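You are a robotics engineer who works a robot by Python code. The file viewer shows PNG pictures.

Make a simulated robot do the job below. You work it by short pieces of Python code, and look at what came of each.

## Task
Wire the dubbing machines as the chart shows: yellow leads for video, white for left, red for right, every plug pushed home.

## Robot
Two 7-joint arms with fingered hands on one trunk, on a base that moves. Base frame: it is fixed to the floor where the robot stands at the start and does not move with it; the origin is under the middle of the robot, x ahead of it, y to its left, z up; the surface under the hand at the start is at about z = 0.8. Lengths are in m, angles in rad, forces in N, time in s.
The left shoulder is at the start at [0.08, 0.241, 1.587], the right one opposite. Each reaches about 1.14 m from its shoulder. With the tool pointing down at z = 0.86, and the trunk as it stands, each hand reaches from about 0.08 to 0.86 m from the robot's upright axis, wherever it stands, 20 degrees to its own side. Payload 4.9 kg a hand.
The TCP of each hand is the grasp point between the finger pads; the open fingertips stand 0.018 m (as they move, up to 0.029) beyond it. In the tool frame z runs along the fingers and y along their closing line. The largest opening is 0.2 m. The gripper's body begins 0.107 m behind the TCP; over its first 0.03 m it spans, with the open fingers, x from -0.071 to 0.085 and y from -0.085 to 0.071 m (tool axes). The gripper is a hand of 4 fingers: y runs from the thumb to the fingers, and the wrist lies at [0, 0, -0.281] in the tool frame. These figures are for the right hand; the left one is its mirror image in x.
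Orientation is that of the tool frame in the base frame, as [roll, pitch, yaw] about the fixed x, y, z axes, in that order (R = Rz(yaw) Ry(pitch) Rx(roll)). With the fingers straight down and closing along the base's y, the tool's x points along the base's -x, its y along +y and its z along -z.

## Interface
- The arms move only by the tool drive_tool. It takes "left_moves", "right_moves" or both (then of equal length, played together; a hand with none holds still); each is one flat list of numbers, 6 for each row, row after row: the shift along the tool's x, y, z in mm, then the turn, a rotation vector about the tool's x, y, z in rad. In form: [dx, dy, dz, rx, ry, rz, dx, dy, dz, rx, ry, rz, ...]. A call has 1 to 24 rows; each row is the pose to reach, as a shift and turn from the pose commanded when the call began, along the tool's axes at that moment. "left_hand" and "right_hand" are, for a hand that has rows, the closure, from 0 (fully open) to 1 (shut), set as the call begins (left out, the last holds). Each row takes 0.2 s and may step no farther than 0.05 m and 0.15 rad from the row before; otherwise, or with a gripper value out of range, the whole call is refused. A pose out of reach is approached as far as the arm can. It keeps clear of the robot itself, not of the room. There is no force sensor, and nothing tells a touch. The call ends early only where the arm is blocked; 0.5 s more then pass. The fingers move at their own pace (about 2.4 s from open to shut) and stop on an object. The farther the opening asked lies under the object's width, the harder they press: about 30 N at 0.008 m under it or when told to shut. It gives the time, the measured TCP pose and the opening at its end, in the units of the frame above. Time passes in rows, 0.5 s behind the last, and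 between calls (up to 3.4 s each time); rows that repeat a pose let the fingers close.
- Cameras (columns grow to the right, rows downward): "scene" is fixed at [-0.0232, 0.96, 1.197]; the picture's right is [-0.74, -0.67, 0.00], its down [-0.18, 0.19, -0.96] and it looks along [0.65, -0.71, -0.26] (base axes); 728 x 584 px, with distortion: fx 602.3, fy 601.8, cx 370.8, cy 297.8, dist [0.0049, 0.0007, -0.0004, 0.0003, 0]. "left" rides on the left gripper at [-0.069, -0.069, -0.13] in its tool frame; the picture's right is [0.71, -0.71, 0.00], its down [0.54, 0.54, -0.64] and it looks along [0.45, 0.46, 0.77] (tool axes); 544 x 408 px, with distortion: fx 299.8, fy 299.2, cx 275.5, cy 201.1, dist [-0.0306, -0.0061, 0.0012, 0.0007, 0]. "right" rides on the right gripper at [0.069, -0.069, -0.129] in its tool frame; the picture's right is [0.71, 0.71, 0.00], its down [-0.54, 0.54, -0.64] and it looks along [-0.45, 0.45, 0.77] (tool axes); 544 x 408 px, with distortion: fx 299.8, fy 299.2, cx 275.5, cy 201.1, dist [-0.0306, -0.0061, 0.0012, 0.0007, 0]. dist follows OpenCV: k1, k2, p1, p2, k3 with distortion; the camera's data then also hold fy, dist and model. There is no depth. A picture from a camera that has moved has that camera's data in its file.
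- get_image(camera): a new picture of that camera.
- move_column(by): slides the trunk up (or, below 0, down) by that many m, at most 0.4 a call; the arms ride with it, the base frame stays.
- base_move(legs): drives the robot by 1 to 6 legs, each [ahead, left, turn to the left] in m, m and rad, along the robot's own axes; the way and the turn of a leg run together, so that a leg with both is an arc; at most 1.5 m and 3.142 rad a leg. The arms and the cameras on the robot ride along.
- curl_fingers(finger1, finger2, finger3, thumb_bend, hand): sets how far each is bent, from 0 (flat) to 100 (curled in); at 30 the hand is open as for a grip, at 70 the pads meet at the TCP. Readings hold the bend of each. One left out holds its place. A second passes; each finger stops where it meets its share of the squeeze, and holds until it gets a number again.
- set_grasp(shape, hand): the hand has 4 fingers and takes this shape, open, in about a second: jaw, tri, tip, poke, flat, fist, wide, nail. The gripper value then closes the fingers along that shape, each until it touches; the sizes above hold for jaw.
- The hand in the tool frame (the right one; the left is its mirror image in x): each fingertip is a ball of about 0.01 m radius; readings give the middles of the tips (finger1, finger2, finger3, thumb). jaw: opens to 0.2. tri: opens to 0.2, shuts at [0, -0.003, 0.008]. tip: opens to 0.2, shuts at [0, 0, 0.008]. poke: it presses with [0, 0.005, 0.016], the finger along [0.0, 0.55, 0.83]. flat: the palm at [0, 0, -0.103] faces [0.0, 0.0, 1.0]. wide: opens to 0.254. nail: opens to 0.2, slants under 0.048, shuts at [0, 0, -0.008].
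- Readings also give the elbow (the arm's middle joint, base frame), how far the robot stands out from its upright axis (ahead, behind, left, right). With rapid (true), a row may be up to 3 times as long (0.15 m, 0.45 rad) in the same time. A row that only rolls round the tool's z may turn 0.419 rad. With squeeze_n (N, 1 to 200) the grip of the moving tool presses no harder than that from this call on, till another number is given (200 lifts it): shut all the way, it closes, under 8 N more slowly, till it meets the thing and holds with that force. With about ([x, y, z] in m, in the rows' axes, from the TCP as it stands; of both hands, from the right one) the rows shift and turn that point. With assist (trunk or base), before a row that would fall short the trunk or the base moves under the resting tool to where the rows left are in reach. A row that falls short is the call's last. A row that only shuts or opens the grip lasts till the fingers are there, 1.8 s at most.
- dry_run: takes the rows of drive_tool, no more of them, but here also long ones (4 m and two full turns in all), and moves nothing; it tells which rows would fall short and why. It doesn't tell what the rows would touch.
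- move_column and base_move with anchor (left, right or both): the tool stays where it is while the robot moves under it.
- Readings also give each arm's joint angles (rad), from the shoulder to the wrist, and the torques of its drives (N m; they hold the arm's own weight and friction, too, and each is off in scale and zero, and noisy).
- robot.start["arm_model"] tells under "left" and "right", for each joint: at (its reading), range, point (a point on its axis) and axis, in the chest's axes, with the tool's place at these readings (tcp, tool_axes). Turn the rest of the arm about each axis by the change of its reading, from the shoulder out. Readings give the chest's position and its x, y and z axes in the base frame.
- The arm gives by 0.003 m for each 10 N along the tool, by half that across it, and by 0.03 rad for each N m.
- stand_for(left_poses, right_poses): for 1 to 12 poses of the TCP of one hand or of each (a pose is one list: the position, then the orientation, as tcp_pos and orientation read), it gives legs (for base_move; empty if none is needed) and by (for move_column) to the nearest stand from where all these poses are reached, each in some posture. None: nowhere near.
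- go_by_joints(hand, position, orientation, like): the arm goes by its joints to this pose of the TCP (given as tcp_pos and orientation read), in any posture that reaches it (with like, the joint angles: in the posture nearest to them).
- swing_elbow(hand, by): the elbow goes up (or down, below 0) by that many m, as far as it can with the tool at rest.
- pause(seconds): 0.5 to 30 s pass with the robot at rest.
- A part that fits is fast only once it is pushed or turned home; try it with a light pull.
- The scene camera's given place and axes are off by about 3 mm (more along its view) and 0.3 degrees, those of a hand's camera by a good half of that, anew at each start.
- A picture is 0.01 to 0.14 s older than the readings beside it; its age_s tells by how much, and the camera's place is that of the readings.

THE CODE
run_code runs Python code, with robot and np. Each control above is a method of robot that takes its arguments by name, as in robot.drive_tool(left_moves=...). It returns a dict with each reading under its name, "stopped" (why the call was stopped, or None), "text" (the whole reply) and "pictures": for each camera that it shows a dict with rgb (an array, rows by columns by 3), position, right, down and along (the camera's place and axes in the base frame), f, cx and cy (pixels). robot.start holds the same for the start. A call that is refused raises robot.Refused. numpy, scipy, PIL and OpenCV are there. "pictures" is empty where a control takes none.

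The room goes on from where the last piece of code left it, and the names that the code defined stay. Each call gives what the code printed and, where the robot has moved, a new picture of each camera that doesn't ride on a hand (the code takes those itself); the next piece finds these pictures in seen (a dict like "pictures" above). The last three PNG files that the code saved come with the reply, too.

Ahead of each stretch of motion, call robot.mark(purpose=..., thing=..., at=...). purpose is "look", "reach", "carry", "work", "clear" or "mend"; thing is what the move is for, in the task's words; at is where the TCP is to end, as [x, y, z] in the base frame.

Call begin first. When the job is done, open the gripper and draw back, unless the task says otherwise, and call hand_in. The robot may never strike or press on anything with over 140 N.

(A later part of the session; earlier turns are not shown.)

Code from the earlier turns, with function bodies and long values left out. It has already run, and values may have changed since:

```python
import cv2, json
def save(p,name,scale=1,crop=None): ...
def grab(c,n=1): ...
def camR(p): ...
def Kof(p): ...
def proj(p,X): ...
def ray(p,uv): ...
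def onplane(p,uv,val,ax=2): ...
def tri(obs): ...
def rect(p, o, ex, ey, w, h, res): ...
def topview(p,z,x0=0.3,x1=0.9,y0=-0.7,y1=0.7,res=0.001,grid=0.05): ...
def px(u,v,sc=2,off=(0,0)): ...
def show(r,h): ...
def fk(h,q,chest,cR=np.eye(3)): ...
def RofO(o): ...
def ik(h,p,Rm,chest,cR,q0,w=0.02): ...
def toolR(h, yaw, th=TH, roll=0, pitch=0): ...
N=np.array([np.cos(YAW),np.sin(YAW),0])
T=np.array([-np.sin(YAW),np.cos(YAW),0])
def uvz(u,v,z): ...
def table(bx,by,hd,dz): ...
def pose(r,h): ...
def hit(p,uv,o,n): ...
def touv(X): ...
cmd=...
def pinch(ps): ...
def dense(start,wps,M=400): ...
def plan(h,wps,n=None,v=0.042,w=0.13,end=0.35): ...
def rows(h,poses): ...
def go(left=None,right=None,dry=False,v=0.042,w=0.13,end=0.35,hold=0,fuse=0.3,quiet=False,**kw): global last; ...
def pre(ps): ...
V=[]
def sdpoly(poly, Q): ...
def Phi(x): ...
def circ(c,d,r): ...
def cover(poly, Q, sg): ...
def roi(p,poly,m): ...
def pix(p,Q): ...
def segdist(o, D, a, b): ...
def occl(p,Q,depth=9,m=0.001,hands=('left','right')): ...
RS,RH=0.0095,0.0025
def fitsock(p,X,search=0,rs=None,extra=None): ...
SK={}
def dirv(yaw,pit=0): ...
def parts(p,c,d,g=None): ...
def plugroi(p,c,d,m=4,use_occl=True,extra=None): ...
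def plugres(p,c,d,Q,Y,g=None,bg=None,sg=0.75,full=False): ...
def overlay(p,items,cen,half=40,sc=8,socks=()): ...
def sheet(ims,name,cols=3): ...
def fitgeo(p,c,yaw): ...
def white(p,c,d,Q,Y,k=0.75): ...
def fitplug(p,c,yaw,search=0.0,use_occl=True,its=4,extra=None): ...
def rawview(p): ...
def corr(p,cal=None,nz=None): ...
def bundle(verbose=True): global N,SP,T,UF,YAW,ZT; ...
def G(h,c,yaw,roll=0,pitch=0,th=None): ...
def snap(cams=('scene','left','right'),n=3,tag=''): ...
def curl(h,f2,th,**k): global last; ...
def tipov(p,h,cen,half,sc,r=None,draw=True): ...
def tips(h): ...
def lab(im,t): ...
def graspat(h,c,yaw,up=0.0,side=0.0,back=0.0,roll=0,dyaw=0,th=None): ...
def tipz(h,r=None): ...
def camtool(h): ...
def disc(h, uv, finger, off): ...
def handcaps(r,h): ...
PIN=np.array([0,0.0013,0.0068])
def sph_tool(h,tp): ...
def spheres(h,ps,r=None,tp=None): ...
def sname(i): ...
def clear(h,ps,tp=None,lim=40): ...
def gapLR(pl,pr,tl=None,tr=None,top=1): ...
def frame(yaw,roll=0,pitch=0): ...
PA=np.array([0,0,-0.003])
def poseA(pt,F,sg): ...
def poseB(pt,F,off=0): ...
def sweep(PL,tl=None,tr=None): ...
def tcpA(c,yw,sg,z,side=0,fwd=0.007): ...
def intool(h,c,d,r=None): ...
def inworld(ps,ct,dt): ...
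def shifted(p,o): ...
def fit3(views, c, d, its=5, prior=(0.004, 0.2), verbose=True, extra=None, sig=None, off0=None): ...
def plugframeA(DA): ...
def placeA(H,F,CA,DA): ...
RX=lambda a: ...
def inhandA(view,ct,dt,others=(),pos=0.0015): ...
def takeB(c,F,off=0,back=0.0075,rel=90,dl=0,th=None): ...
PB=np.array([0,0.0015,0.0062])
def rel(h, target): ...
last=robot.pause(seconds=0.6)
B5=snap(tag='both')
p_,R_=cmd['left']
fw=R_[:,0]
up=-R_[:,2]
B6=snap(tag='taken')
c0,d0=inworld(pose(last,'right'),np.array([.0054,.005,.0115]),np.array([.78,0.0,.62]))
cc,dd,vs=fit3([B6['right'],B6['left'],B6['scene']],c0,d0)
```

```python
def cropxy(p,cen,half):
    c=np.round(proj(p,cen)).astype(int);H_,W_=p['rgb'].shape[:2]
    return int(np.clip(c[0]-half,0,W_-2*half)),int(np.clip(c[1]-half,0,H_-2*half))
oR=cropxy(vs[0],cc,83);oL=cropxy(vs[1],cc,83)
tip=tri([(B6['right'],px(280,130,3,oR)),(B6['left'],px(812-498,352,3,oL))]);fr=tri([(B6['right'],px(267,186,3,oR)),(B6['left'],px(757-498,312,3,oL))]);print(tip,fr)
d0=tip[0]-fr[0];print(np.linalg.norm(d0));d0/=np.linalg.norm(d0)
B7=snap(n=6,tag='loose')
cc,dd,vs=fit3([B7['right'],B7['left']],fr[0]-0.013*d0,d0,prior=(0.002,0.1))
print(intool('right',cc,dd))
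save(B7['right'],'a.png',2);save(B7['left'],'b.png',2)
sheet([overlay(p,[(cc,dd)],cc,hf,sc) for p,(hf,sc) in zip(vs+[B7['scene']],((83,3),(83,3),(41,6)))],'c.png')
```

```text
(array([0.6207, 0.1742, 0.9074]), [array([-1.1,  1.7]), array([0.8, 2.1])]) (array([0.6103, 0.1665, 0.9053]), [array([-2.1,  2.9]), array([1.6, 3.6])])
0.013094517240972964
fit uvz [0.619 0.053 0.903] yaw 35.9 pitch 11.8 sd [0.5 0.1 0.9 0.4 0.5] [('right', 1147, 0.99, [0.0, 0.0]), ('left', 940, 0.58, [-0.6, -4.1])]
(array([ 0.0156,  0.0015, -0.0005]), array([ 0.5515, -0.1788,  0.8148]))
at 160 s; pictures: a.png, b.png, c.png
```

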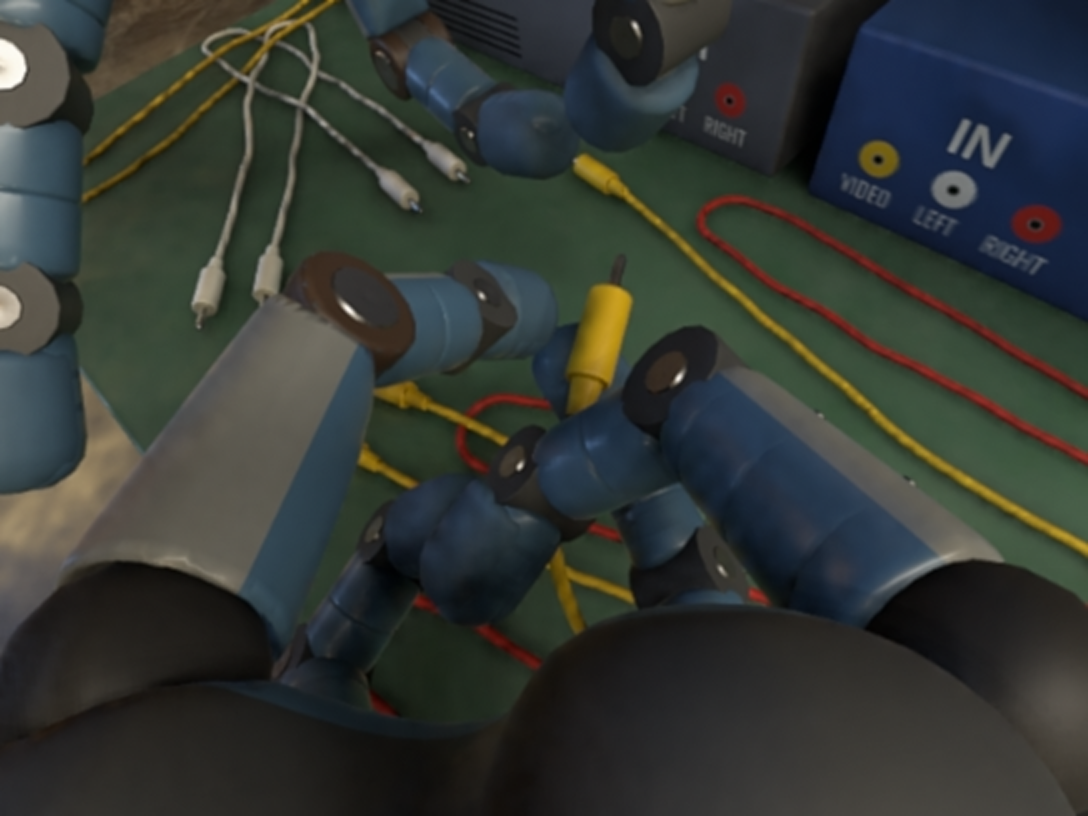

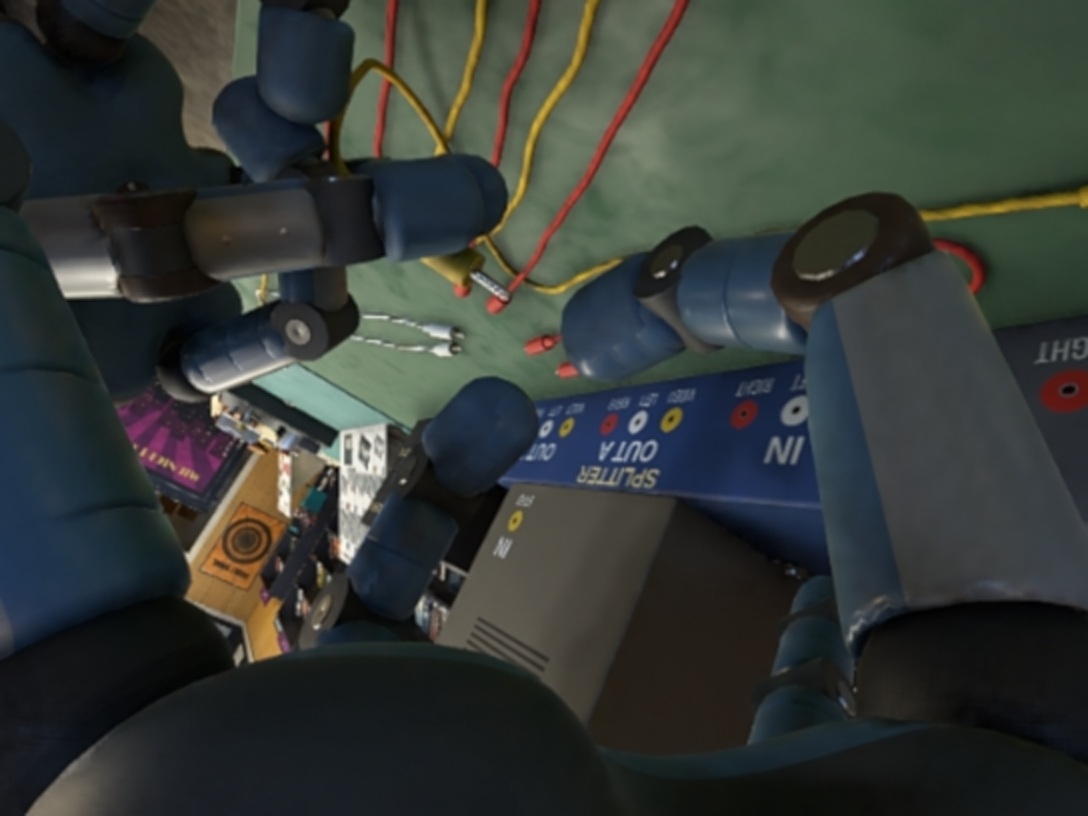

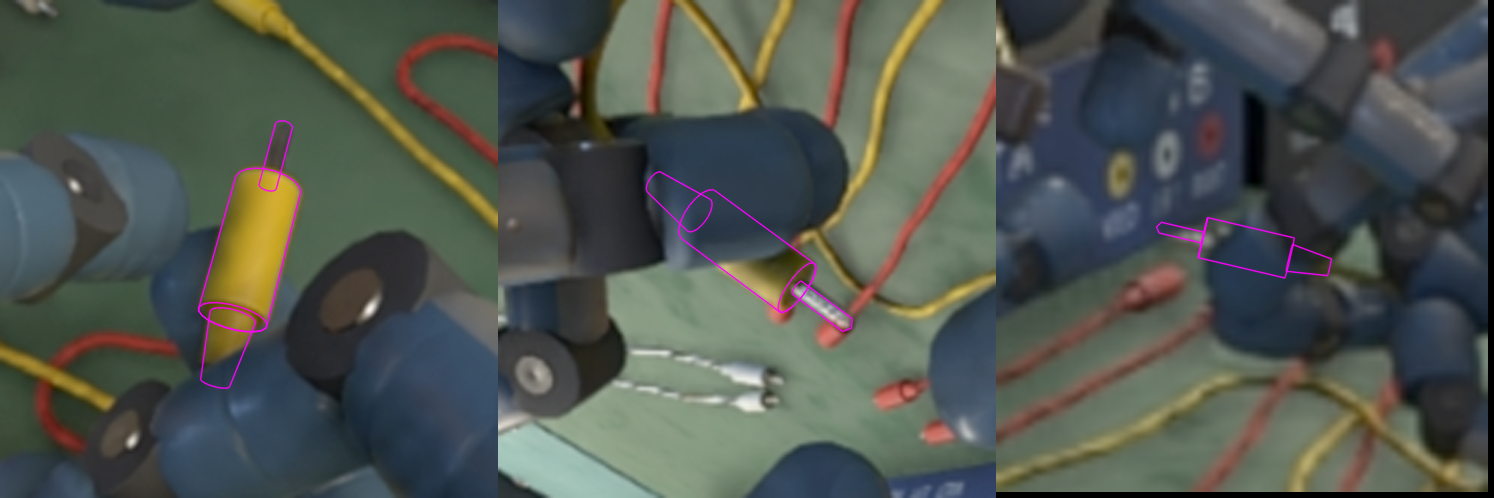

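```python
import inspect, time
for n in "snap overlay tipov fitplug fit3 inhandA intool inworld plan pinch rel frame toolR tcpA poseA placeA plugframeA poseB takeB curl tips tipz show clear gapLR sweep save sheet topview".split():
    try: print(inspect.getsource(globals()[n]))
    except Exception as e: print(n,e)
S=snap()
print(type(S), S.keys() if isinstance(S,dict) else len(S))
```

```text
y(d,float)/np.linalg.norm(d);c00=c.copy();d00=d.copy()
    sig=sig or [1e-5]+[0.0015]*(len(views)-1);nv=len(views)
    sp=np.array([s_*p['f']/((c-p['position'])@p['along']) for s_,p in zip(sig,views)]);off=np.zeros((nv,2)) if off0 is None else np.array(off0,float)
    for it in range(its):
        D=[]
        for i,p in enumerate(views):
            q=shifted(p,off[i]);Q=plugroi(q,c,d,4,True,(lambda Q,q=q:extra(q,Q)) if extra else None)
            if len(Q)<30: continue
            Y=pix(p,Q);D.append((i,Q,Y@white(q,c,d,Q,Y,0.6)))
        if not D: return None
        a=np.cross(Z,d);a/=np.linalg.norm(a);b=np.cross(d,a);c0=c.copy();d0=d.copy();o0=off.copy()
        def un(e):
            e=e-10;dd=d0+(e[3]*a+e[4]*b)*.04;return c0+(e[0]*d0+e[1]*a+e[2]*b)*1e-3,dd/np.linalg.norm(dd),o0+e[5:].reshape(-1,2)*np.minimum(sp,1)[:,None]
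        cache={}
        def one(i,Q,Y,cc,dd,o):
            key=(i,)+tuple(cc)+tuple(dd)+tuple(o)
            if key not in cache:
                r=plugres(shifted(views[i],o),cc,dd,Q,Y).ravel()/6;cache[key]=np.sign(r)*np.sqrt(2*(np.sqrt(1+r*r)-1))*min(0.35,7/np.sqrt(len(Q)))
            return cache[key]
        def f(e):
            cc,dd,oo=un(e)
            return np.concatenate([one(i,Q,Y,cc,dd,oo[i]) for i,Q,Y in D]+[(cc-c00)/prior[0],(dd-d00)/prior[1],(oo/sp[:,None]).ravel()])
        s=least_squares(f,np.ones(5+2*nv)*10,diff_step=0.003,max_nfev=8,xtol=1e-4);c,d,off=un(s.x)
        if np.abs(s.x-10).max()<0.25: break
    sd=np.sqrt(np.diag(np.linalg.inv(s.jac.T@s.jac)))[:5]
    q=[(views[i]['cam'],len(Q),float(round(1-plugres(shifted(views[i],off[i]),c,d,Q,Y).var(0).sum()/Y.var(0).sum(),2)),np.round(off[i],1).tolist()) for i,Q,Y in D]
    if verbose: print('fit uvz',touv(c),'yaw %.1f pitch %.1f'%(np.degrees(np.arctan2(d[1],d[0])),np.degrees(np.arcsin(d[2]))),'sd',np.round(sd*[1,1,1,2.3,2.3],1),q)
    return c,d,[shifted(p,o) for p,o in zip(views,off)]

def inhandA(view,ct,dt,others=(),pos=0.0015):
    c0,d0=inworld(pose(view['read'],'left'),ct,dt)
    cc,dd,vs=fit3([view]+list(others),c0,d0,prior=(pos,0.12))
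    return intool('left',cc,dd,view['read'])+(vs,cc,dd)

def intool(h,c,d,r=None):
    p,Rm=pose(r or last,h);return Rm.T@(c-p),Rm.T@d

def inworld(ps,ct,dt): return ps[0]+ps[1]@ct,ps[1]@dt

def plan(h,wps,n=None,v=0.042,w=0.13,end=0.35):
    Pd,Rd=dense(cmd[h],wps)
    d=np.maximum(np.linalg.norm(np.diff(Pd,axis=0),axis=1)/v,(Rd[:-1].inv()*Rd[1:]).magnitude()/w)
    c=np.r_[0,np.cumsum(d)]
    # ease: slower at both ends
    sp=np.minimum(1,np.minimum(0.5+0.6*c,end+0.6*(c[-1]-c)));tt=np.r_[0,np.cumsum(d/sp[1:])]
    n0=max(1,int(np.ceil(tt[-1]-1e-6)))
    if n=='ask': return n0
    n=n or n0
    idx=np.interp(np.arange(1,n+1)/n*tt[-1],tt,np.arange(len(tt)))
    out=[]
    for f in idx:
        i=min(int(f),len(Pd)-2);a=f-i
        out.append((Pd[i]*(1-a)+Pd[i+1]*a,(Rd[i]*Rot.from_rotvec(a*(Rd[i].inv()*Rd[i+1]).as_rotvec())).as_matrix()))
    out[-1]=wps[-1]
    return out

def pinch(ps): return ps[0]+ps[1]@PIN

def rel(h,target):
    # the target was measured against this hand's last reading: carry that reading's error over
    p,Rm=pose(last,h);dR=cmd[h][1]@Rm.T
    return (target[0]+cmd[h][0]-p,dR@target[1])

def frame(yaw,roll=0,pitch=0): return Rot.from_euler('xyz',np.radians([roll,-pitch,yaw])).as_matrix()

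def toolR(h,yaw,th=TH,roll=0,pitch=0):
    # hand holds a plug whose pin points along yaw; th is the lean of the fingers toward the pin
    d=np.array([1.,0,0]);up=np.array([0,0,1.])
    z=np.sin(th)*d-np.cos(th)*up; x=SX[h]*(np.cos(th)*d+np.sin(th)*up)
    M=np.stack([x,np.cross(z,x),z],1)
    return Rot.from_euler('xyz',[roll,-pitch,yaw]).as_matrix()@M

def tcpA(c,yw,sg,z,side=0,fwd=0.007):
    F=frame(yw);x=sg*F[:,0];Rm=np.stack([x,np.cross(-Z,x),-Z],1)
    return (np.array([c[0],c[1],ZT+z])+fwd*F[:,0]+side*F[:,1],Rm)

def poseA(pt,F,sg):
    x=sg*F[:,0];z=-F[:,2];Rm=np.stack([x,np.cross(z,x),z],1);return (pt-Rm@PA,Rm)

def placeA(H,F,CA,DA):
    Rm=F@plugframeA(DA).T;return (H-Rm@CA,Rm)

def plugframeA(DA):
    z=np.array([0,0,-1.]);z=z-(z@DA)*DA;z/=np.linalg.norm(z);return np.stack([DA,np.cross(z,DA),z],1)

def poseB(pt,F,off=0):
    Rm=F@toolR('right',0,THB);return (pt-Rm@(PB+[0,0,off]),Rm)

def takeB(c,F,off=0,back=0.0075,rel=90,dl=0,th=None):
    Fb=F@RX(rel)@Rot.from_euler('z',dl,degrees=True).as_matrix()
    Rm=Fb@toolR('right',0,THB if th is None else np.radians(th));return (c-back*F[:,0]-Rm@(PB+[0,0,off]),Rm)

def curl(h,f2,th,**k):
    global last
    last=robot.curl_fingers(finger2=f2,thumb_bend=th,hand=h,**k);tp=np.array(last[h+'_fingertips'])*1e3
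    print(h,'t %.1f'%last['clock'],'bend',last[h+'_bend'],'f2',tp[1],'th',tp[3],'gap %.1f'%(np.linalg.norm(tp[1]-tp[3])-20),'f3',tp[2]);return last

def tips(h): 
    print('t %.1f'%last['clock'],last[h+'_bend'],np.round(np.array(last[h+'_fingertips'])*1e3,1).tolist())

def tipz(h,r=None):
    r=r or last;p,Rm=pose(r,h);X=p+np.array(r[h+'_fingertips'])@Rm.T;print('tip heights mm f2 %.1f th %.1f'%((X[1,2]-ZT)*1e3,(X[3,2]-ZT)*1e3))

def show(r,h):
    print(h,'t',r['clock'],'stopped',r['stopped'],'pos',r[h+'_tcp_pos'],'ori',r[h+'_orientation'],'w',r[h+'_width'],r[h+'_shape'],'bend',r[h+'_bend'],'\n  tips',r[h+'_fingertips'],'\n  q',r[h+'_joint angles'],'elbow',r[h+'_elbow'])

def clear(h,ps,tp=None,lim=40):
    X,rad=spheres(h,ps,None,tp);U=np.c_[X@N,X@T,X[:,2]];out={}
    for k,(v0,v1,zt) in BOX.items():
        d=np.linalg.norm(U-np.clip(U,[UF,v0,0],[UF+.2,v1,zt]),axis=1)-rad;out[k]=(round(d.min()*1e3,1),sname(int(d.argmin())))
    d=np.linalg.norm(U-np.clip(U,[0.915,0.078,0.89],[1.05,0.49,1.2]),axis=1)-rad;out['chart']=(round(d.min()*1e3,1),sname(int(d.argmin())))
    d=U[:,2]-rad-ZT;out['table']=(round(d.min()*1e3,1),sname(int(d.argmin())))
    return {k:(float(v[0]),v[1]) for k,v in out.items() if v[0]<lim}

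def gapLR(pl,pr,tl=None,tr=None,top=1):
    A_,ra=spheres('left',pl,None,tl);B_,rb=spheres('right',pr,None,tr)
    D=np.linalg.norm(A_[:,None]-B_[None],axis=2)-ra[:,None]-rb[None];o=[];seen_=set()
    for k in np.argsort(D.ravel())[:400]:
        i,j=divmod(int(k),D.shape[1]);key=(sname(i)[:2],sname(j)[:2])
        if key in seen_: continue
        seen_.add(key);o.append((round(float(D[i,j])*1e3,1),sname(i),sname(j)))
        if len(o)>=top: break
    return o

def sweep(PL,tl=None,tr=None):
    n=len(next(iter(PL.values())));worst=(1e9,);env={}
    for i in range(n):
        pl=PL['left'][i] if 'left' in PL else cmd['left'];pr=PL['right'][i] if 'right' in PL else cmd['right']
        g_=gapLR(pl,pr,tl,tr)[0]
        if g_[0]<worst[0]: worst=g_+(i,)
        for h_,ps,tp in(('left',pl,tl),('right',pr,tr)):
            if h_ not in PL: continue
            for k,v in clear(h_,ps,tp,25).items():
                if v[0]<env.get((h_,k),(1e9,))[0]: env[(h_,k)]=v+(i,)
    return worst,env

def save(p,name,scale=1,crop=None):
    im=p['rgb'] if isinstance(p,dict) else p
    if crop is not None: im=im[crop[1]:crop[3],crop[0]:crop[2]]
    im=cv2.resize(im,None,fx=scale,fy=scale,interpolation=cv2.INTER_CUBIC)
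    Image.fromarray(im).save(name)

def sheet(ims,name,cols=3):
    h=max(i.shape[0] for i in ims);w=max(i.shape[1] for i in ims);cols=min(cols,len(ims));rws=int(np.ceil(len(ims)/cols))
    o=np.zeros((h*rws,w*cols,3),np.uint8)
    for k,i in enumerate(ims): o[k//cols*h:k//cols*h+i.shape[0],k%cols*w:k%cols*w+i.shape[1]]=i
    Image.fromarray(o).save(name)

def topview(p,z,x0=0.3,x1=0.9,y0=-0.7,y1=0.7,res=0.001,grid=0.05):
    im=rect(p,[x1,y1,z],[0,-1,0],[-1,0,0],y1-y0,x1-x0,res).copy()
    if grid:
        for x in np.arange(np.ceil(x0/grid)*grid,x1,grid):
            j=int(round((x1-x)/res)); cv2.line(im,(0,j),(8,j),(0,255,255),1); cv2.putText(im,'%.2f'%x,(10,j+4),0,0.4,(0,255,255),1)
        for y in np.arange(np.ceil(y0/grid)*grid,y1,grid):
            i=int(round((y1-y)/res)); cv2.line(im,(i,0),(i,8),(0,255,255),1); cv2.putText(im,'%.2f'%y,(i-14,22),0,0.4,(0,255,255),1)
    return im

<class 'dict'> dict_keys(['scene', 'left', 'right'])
at 160 s; pictures: none, as the robot has not moved
```

```python
save(S['scene'],'s.png',1.6);save(S['left'],'l.png',2);save(S['right'],'r.png',2)
print(robot.start['text'][:3000])
```

```text
clock: 0.0
left_tcp_pos: [0.7274, 0.327, 1.0835]
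left_orientation: [3.141, -0.002, 3.141]
left_width: 0.1999
left_shape: jaw
left_bend: [30.0, 30.0, 30.0, 30.0]
left_fingertips: [[-0.1091, 0.0008, 0.0082], [-0.0004, 0.1102, 0.0078], [0.1103, -0.0002, 0.0079], [-0.0004, -0.1101, 0.0081]]
left_joint angles: [-0.054, 0.536, 0.269, 1.506, -0.15, -2.018, 1.325]
left_joint torques: [-0.68, 30.36, -3.37, 10.74, 0.12, 0.04, 0.03]
left_elbow: [0.3407, 0.2398, 1.225]
right_tcp_pos: [0.6248, -0.2359, 1.1613]
right_orientation: [-3.141, -0.001, 3.141]
right_width: 0.1999
right_shape: jaw
right_bend: [30.0, 30.0, 30.0, 30.0]
right_fingertips: [[0.1091, 0.0005, 0.0077], [-0.0001, 0.1095, 0.0078], [-0.1097, -0.0001, 0.0079], [0.0005, -0.1098, 0.0081]]
right_joint angles: [0.897, 0.82, -1.29, 1.936, 0.892, -2.016, -0.805]
right_joint torques: [-0.3, 26.14, 10.37, 7.32, -0.1, -0.07, 0.03]
right_elbow: [0.321, -0.4767, 1.2906]
trunk travel left (down, up): [-0.605, 0.235]
robot x, y, heading: [0.0015, -0.0002, -0.003]
stands out: [0.849, 0.3, 0.447, 0.569]
chest position: [0.0075, -0.0009, 1.5883]
chest axes: [[1.0, 0.0, -0.0046], [0.0, 1.0, 0.0005], [0.0046, -0.0005, 1.0]]
at 160 s; pictures: s.png, l.png, r.png
```

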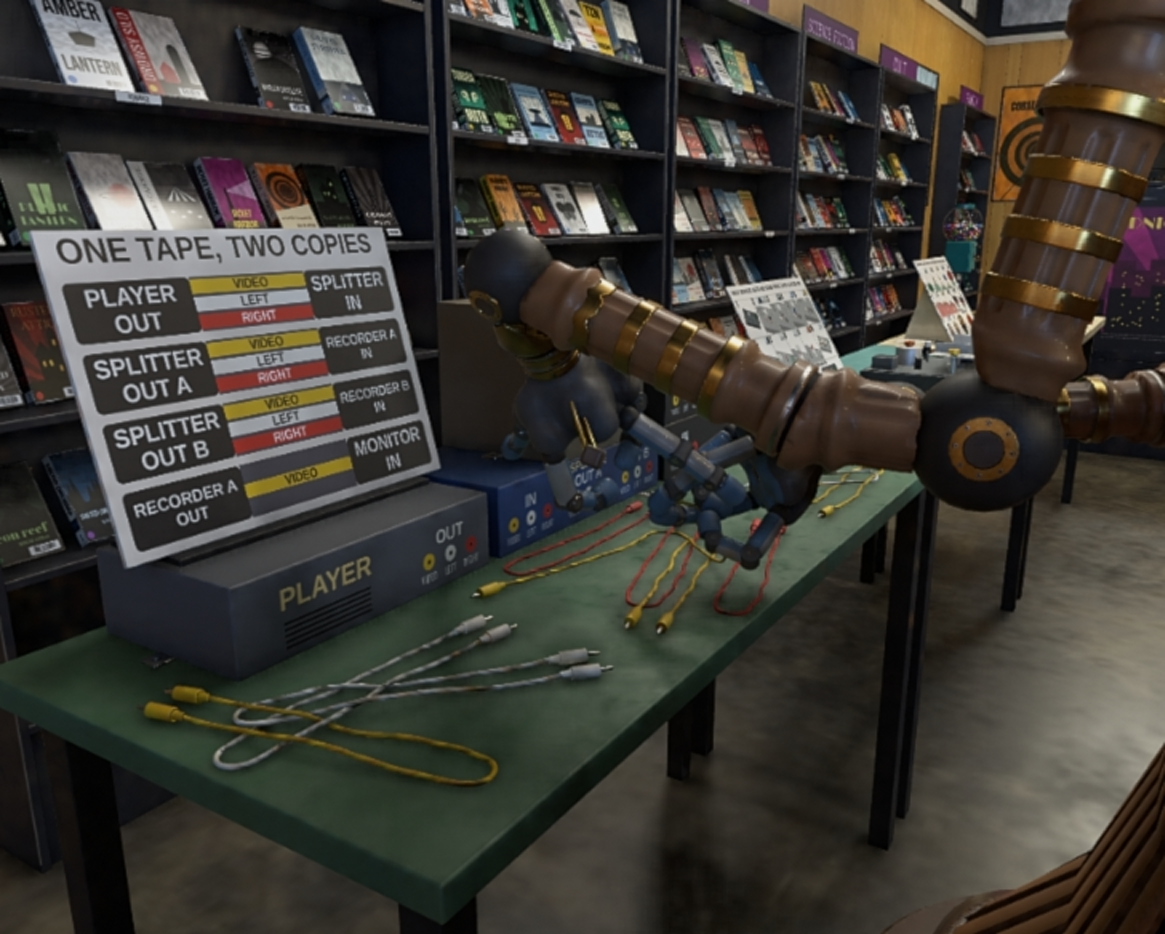

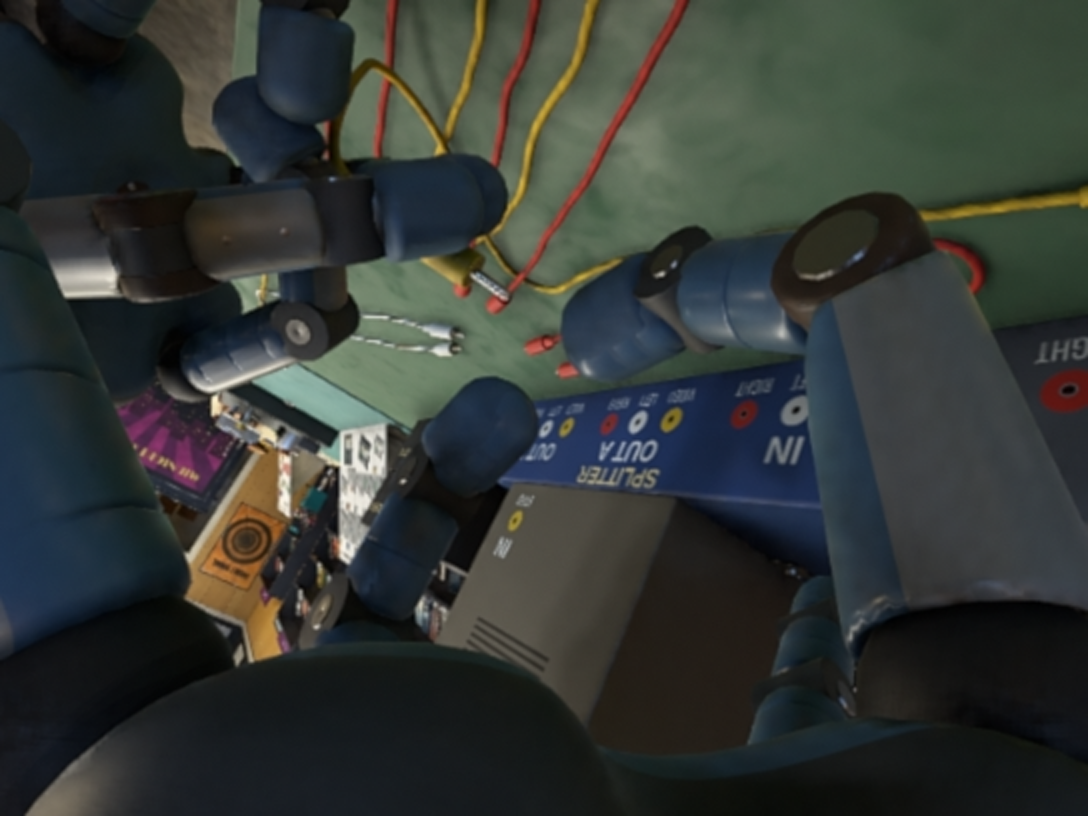

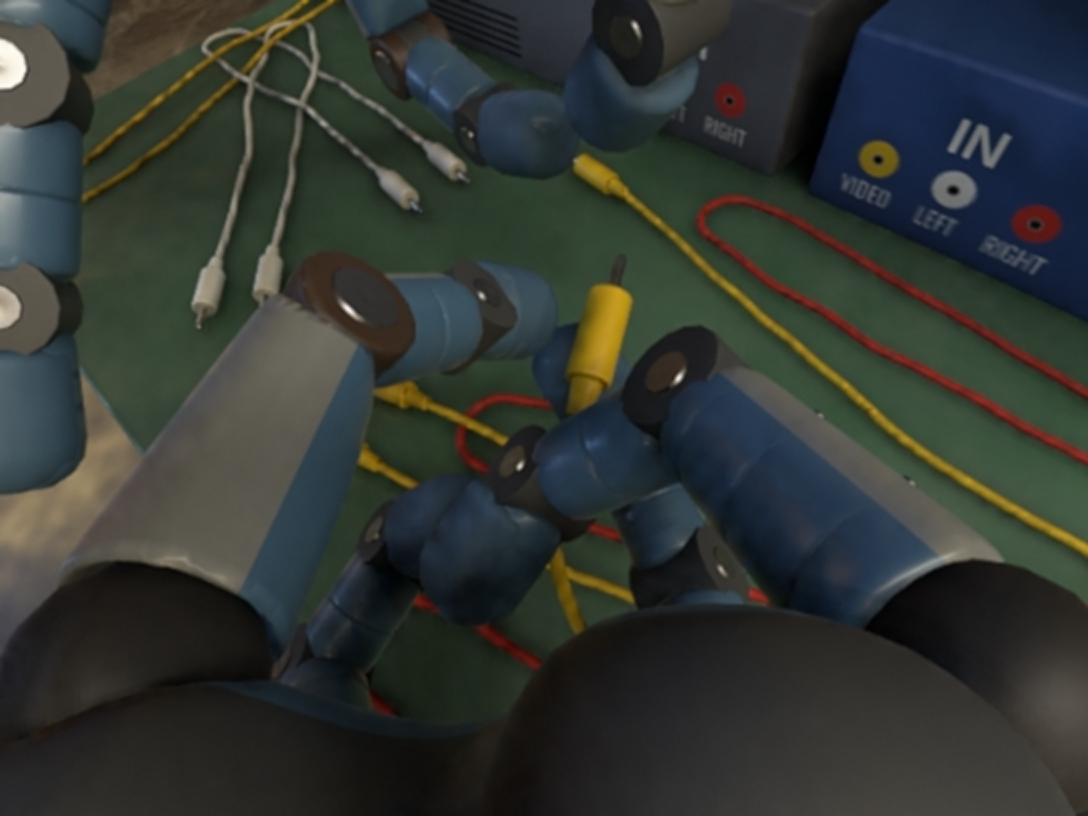

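```python
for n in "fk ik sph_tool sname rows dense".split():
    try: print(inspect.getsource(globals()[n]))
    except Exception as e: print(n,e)
print('PA',PA,'PB',PB,'PIN',PIN,'RS,RH',RS,RH)
for k in ('CA','DA'): print(k,globals().get(k))
am=robot.start['arm_model']
for h in am: print(h,[j['range'] for j in am[h]['joints']] if 'joints' in am[h] else am[h])
seen_=set()
for p in V:
    r=p.get('read')
    if not r: continue
    for h in('left','right'):
        key=(h,r[h+'_shape'],tuple(r[h+'_bend']))
        if key not in seen_:
            seen_.add(key);print(r['clock'],key,np.round(np.array(r[h+'_fingertips'])*1e3,1).tolist(),p['tag'])
```

```text
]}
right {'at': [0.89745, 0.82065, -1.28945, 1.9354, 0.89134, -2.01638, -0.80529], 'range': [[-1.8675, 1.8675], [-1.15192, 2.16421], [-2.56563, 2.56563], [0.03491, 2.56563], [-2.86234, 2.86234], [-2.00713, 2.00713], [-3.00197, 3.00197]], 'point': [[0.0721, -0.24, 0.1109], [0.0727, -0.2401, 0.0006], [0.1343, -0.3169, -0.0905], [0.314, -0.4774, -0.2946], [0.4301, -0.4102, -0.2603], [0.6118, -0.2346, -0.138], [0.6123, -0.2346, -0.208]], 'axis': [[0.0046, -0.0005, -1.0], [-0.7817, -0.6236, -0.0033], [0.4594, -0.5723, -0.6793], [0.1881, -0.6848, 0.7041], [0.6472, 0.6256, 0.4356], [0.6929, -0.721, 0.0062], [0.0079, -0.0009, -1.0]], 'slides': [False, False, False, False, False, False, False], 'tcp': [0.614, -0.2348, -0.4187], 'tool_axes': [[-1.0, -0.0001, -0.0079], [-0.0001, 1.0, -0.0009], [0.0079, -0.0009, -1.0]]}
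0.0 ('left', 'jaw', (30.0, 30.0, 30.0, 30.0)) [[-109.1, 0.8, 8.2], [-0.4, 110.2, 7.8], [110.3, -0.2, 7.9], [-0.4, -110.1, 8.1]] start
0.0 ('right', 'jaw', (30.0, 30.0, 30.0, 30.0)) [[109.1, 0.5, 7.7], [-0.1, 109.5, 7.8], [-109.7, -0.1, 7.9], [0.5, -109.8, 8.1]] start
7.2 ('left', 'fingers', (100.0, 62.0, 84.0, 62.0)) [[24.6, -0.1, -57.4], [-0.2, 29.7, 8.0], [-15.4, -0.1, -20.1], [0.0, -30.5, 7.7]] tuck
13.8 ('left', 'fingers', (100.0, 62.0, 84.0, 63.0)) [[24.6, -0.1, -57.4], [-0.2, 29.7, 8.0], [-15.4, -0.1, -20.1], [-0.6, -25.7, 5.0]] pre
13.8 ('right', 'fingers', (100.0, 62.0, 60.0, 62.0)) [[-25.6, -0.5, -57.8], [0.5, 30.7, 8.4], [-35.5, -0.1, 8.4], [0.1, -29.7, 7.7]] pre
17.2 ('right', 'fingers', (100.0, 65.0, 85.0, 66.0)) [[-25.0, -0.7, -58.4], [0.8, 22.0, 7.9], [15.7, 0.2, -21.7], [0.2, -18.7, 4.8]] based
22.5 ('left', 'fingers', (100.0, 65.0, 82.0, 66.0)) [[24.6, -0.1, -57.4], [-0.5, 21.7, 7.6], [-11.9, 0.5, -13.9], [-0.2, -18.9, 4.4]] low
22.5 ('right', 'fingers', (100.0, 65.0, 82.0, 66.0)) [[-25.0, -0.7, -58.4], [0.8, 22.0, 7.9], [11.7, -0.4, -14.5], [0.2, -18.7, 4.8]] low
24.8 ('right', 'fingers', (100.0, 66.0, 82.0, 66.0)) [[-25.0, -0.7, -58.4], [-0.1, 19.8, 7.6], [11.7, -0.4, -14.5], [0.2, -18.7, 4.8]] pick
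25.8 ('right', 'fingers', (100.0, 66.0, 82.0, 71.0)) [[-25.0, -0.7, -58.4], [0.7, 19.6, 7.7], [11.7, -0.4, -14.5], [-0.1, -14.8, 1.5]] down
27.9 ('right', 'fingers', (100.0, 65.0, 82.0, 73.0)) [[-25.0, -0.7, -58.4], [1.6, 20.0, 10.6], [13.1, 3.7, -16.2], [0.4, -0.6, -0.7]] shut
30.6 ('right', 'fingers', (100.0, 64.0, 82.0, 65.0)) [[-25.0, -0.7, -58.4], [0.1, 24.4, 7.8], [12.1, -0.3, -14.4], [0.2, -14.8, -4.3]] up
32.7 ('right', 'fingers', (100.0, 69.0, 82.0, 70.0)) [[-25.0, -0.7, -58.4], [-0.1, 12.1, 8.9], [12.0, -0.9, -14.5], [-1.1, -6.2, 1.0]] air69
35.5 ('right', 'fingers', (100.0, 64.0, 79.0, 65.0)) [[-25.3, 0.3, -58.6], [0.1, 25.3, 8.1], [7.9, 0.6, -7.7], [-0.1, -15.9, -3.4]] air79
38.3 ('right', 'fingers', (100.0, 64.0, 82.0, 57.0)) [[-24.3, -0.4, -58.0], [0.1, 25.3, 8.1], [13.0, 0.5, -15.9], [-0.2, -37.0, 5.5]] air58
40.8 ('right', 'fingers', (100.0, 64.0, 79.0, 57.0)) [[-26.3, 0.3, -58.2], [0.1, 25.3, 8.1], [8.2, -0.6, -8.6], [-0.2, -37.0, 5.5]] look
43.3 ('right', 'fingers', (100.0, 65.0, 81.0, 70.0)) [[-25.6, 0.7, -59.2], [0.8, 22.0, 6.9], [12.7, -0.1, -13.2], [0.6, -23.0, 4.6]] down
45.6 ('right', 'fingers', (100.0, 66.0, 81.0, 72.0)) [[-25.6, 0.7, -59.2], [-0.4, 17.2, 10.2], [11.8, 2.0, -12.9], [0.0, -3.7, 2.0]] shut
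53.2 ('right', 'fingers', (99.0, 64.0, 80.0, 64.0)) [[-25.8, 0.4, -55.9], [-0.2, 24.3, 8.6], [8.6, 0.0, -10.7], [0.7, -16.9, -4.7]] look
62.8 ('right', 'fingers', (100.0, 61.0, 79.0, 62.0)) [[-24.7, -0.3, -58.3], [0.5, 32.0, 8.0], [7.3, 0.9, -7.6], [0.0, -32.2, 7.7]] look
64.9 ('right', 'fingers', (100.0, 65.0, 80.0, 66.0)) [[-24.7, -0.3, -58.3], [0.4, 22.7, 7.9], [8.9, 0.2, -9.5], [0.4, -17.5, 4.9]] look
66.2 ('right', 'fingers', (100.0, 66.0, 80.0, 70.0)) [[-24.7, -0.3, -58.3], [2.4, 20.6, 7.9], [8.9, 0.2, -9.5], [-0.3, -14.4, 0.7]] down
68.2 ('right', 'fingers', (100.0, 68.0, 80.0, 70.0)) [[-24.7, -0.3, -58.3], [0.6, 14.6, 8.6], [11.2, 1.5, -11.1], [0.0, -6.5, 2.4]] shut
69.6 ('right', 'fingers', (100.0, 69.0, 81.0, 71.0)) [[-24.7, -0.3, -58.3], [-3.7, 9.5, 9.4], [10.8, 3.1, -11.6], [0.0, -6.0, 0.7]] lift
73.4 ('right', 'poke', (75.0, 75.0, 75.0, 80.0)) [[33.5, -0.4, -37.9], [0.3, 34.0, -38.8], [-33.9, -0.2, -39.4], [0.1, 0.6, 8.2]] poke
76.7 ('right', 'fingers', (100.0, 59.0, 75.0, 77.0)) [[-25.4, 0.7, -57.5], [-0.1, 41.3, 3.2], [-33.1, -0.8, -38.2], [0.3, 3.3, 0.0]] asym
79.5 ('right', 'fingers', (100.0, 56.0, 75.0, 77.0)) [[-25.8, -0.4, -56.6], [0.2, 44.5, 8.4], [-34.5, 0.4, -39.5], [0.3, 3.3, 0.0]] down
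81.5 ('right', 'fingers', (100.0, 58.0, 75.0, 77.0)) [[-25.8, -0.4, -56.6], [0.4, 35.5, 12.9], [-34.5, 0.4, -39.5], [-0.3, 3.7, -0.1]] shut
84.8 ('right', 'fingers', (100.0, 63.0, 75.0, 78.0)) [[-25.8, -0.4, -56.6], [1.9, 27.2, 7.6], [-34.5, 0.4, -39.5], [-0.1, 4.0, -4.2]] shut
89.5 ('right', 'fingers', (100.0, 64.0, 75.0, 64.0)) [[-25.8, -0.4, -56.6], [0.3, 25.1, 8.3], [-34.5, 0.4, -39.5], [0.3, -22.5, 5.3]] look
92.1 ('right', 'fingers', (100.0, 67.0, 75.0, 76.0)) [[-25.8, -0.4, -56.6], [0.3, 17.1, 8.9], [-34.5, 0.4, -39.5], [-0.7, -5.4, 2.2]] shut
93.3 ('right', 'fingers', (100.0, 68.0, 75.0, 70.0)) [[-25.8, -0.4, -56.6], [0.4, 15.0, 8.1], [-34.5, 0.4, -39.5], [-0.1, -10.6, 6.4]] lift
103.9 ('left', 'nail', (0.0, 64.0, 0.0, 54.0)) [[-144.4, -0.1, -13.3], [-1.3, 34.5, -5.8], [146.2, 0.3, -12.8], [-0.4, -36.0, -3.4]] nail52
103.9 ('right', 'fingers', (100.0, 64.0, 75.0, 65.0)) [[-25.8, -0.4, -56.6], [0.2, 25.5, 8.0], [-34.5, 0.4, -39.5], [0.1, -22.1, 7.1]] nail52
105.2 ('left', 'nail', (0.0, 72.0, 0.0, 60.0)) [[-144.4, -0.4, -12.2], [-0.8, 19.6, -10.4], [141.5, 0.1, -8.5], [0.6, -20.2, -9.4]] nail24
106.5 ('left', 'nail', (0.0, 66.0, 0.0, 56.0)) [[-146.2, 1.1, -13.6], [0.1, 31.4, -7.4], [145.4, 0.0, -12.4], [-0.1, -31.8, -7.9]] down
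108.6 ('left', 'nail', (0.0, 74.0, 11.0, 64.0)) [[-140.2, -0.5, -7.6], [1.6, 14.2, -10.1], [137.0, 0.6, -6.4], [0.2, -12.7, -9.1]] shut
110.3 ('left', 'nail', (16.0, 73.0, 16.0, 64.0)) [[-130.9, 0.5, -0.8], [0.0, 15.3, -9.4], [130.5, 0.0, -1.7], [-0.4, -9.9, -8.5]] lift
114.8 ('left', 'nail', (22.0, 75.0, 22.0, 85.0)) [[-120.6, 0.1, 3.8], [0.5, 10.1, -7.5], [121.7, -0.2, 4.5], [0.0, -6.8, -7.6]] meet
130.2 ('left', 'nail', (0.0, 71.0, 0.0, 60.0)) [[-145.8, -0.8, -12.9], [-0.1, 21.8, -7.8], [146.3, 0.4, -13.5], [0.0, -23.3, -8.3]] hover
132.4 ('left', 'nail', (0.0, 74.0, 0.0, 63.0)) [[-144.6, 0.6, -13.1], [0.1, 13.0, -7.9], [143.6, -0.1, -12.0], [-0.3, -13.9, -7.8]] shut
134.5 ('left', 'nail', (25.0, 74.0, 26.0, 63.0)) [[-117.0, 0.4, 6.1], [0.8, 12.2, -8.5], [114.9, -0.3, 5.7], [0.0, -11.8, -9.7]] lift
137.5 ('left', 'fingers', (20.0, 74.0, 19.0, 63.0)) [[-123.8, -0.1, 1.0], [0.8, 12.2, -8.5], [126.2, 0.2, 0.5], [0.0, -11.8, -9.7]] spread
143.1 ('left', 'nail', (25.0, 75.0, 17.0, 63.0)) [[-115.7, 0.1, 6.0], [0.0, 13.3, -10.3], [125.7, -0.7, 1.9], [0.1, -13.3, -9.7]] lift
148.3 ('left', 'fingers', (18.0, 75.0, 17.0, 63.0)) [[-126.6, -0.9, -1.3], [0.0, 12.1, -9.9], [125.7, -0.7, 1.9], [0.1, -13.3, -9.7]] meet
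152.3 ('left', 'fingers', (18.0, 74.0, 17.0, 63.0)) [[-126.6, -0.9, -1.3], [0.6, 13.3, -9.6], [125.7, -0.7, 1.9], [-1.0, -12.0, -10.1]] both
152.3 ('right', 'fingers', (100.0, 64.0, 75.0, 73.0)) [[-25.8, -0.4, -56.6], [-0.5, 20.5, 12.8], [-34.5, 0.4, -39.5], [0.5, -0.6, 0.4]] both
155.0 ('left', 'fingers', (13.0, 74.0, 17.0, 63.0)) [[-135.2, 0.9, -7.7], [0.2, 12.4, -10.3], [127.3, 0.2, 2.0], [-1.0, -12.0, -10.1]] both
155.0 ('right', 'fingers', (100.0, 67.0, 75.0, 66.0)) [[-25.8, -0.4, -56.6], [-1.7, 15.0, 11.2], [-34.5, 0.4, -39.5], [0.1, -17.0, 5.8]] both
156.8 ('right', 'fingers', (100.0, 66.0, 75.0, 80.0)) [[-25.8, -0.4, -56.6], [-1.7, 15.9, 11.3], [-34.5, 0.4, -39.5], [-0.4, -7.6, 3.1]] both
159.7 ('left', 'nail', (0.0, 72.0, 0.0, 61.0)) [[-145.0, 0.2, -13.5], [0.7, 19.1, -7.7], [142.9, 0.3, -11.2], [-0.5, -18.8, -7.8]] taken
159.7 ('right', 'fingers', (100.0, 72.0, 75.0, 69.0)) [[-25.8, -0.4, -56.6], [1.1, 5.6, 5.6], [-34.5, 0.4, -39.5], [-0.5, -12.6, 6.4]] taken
at 160 s; pictures: none, as the robot has not moved
```

```python
def R13(yaw,th=36,roll=0,pitch=0):
    # fingers 1 and 3 pinch, finger 2 is in front, thumb behind; yaw of the pin in degrees (base frame)
    t=np.radians(th);z=np.array([np.sin(t),0,-np.cos(t)]);y=np.array([np.cos(t),0,np.sin(t)])
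    return frame(yaw,roll,pitch)@np.stack([np.cross(y,z),y,z],1)
P13=np.array([0,0,0.008])
def pose13(pt,yaw,th=36,roll=0,pitch=0):
    Rm=R13(yaw,th,roll,pitch);return (np.array(pt,float)-Rm@P13,Rm)
chest=np.array(last['chest position']);cR=np.array(last['chest axes']).T
YN=9.92
PLG={'Y2a':(0.719,0.307,94),'Y3a':(0.553,0.259,113),'Y3b':(0.5205,0.248,113),'W1a':(0.661,0.380,-90),'W2a':(0.536,0.366,-120),'W2b':(0.507,0.381,-120),'Y1a':(0.727,0.640,20),'R1a':(0.80,-0.045,-80),'R2':(0.70,-0.045,-65),'R3b':(0.597,-0.1,-65),'W3a':(0.758,-0.185,85),'Y4b':(0.59,-0.204,95)}
def best(h,ps):
    out=[]
    sgn=1 if h=='left' else -1
    for q0 in ([0,0.3,0,1.6,0,-1.3,0],[0.6*sgn*-1,0.6,0.9*sgn,1.8,-0.7*sgn,-1.3,0],[0.7*sgn,0.1,-0.6*sgn,1.8,0.8*sgn,-1.5,0]):
        q,ep,er=ik(h,ps[0],ps[1],chest,cR,np.array(q0,float))
        out.append((ep*1e3+er*300,q))
    e,q=min(out,key=lambda o:round(o[0],0))
    el=fk(h,q,chest,cR)[2][3]
    return 'err %.1f q %s elbow %s'%(e,np.round(q,2),np.round(el,2))
for k,(x,y,yw) in PLG.items():
    for h in('left','right'): print(k,h,best(h,pose13([x,y,ZT+0.01],yw)))
for k in('pY','inY','aY','bY','RBY','RAY','mon','RAo'):
    for h in('left','right'): print(k,h,best(h,pose13(np.array(SK[k])-0.018*N,YN)))
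print(SK['pY'],touv(SK['pY']))
```

```text
Y2a left err 0.1 q [-0.24  0.28 -0.01  1.34 -0.63 -1.69  1.64] elbow [0.32 0.16 1.06]
Y2a right err 0.1 q [-0.42  0.5  -0.22  1.03  0.62 -1.12 -0.97] elbow [ 0.44 -0.15  1.1 ]
Y3a left err 0.2 q [-0.24  0.04 -0.09  1.66 -0.58 -1.99  1.96] elbow [0.21 0.16 1.03]
Y3a right err 0.1 q [-0.35  0.23 -0.36  1.43  0.64 -1.35 -1.12] elbow [ 0.36 -0.22  1.05]
Y3b left err 0.1 q [-1.6   0.73  1.98  1.73 -1.3  -1.35  1.52] elbow [ 0.23 -0.11  1.13]
Y3b right err 0.1 q [-0.35  0.16 -0.37  1.52  0.61 -1.36 -1.1 ] elbow [ 0.33 -0.23  1.04]
W1a left err 0.1 q [ 0.48  0.42 -0.05  1.14  0.55 -1.91 -2.11] elbow [0.33 0.31 1.09]
W1a right err 190.1 q [-0.93  1.04  0.02  0.19 -0.28 -1.38  2.69] elbow [0.42 0.06 1.29]
W2a left err 0.1 q [ 1.2   0.48 -1.17  1.34  0.9  -1.99 -2.28] elbow [0.23 0.38 1.09]
W2a right err 145.5 q [-1.11  1.13  1.71  0.32 -1.54 -1.43  2.98] elbow [0.39 0.07 1.28]
W2b left err 0.1 q [ 1.33  0.5  -1.29  1.39  0.93 -1.99 -2.29] elbow [0.2  0.39 1.09]
W2b right err 149.3 q [-1.16  1.14  1.75  0.35 -1.55 -1.42  2.98] elbow [0.37 0.08 1.29]
Y1a left err 0.1 q [ 0.43  0.3   0.22  1.33  0.25 -1.07 -0.56] elbow [0.29 0.28 1.06]
Y1a right err 220.7 q [-0.93  0.99 -0.42  0.19 -0.23 -0.5   1.19] elbow [0.4  0.06 1.27]
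R1a left err 0.1 q [-0.15  0.39 -0.17  1.19  0.67 -1.4  -1.32] elbow [0.36 0.17 1.08]
R1a right err 0.1 q [-0.49  0.55  0.    0.93 -0.55 -1.78  2.04] elbow [ 0.45 -0.13  1.12]
R2 left err 0.1 q [-0.15  0.05 -0.18  1.64  0.54 -1.35 -1.02] elbow [0.22 0.17 1.03]
R2 right err 0.1 q [-0.51  0.25 -0.15  1.39 -0.56 -1.87  1.87] elbow [ 0.35 -0.2   1.06]
R3b left err 0.1 q [-0.28 -0.15 -0.19  1.84  0.46 -1.29 -0.9 ] elbow [0.13 0.17 1.03]
R3b right err 0.1 q [-0.35 -0.   -0.36  1.7  -0.6  -1.94  1.88] elbow [ 0.27 -0.27  1.03]
W3a left err 41.6 q [-0.88  0.97 -0.29  0.19 -0.21 -1.49  2.34] elbow [ 0.45 -0.09  1.26]
W3a right err 0.1 q [ 0.2   0.11  0.1   1.57  0.62 -1.67 -1.53] elbow [ 0.33 -0.31  1.04]
Y4b left err 0.2 q [-1.07  0.66  0.01  0.74 -0.37 -1.92  2.5 ] elbow [ 0.35 -0.07  1.15]
Y4b right err 0.1 q [ 0.03 -0.2   0.29  1.89  0.69 -1.79 -1.66] elbow [ 0.19 -0.32  1.03]
pY left err 0.0 q [ 0.06  0.    0.06  1.75  0.09 -1.14 -0.16] elbow [0.19 0.18 1.03]
pY right err 0.1 q [-0.77  0.64 -0.23  0.87 -0.42 -1.15  1.1 ] elbow [ 0.41 -0.05  1.14]
inY left err 0.0 q [-0.11  0.01 -0.1   1.74 -0.13 -1.14  0.21] elbow [0.2  0.17 1.03]
inY right err 0.1 q [-0.52  0.32 -0.25  1.36 -0.37 -1.23  0.84] elbow [ 0.37 -0.18  1.07]
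aY left err 0.0 q [-0.28  0.12 -0.22  1.63 -0.28 -1.19  0.52] elbow [0.24 0.15 1.04]
aY right err 0.0 q [-0.31  0.13 -0.22  1.6  -0.3  -1.2   0.59] elbow [ 0.33 -0.25  1.04]
bY left err 0.1 q [-0.49  0.29 -0.26  1.41 -0.36 -1.23  0.78] elbow [0.31 0.11 1.06]
bY right err 0.0 q [-0.13  0.01 -0.12  1.74 -0.17 -1.15  0.29] elbow [ 0.29 -0.28  1.03]
RBY left err 0.1 q [-0.74  0.57 -0.24  0.97 -0.4  -1.18  1.04] elbow [0.38 0.02 1.12]
RBY right err 0.0 q [ 0.04 -0.02  0.05  1.78  0.05 -1.14 -0.08] elbow [ 0.28 -0.3   1.03]
RAY left err 0.1 q [-0.72  0.57 -0.24  1.2  -0.37 -1.37  0.94] elbow [0.38 0.02 1.12]
RAY right err 0.0 q [ 0.05  0.02  0.04  1.96  0.05 -1.35 -0.07] elbow [ 0.29 -0.3   1.03]
mon left err 0.1 q [-0.5   0.33 -0.26  1.57 -0.33 -1.42  0.72] elbow [0.32 0.1  1.07]
mon right err 0.0 q [-0.12  0.05 -0.11  1.93 -0.14 -1.36  0.23] elbow [ 0.3  -0.28  1.03]
RAo left err 0.4 q [-0.92  0.96 -0.23  0.47 -0.39 -1.13  1.19] elbow [ 0.44 -0.1   1.26]
RAo right err 0.0 q [ 0.21  0.09  0.18  1.88  0.21 -1.38 -0.36] elbow [ 0.32 -0.31  1.04]
[0.7712 0.3454 0.8347] [0.8191 0.2073 0.8347]
at 160 s; pictures: none, as the robot has not moved
```

```python
def topuv(p,z=ZT+0.003,u0=0.48,u1=0.84,v0=-0.35,v1=0.45,res=0.0008):
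    im=rect(p,uvz(u1,v1,z),-T,-N,v1-v0,u1-u0,res).copy();im=(255*(im/255.)**0.7).astype(np.uint8)
    for u in np.arange(np.ceil(u0/.05)*.05,u1,.05):
        j=int(round((u1-u)/res));cv2.line(im,(0,j),(8,j),(0,255,255),1);cv2.putText(im,'%.2f'%u,(10,j+4),0,0.4,(0,255,255),1)
    for v in np.arange(np.ceil(v0/.05)*.05,v1,.05):
        i=int(round((v1-v)/res));cv2.line(im,(i,0),(i,8),(0,255,255),1);cv2.putText(im,'%.2f'%v,(i-14,22),0,0.4,(0,255,255),1)
    return im
sheet([topuv(S[c]) for c in('scene','left','right')],'t.png',cols=1)
print(clear('right',cmd['right'],lim=200));print(clear('left',cmd['left'],lim=200))
Rr=cmd['right'][1];print(touv(Rr[:,0]),touv(Rr[:,1]),touv(Rr[:,2]))
```

```text
{'split': (196.9, 'f2.14'), 'table': (43.7, 'f3.4')}
{'player': (48.4, 'f3.14'), 'split': (44.2, 'f3.14'), 'mon': (119.2, 'f3.14'), 'chart': (108.2, 'f3.14'), 'table': (102.0, 'th.9')}
[ 0.6896 -0.4067  0.5992] [ 0.2711 -0.6223 -0.7344] [ 0.6715  0.6688 -0.3189]
at 160 s; pictures: t.png
```

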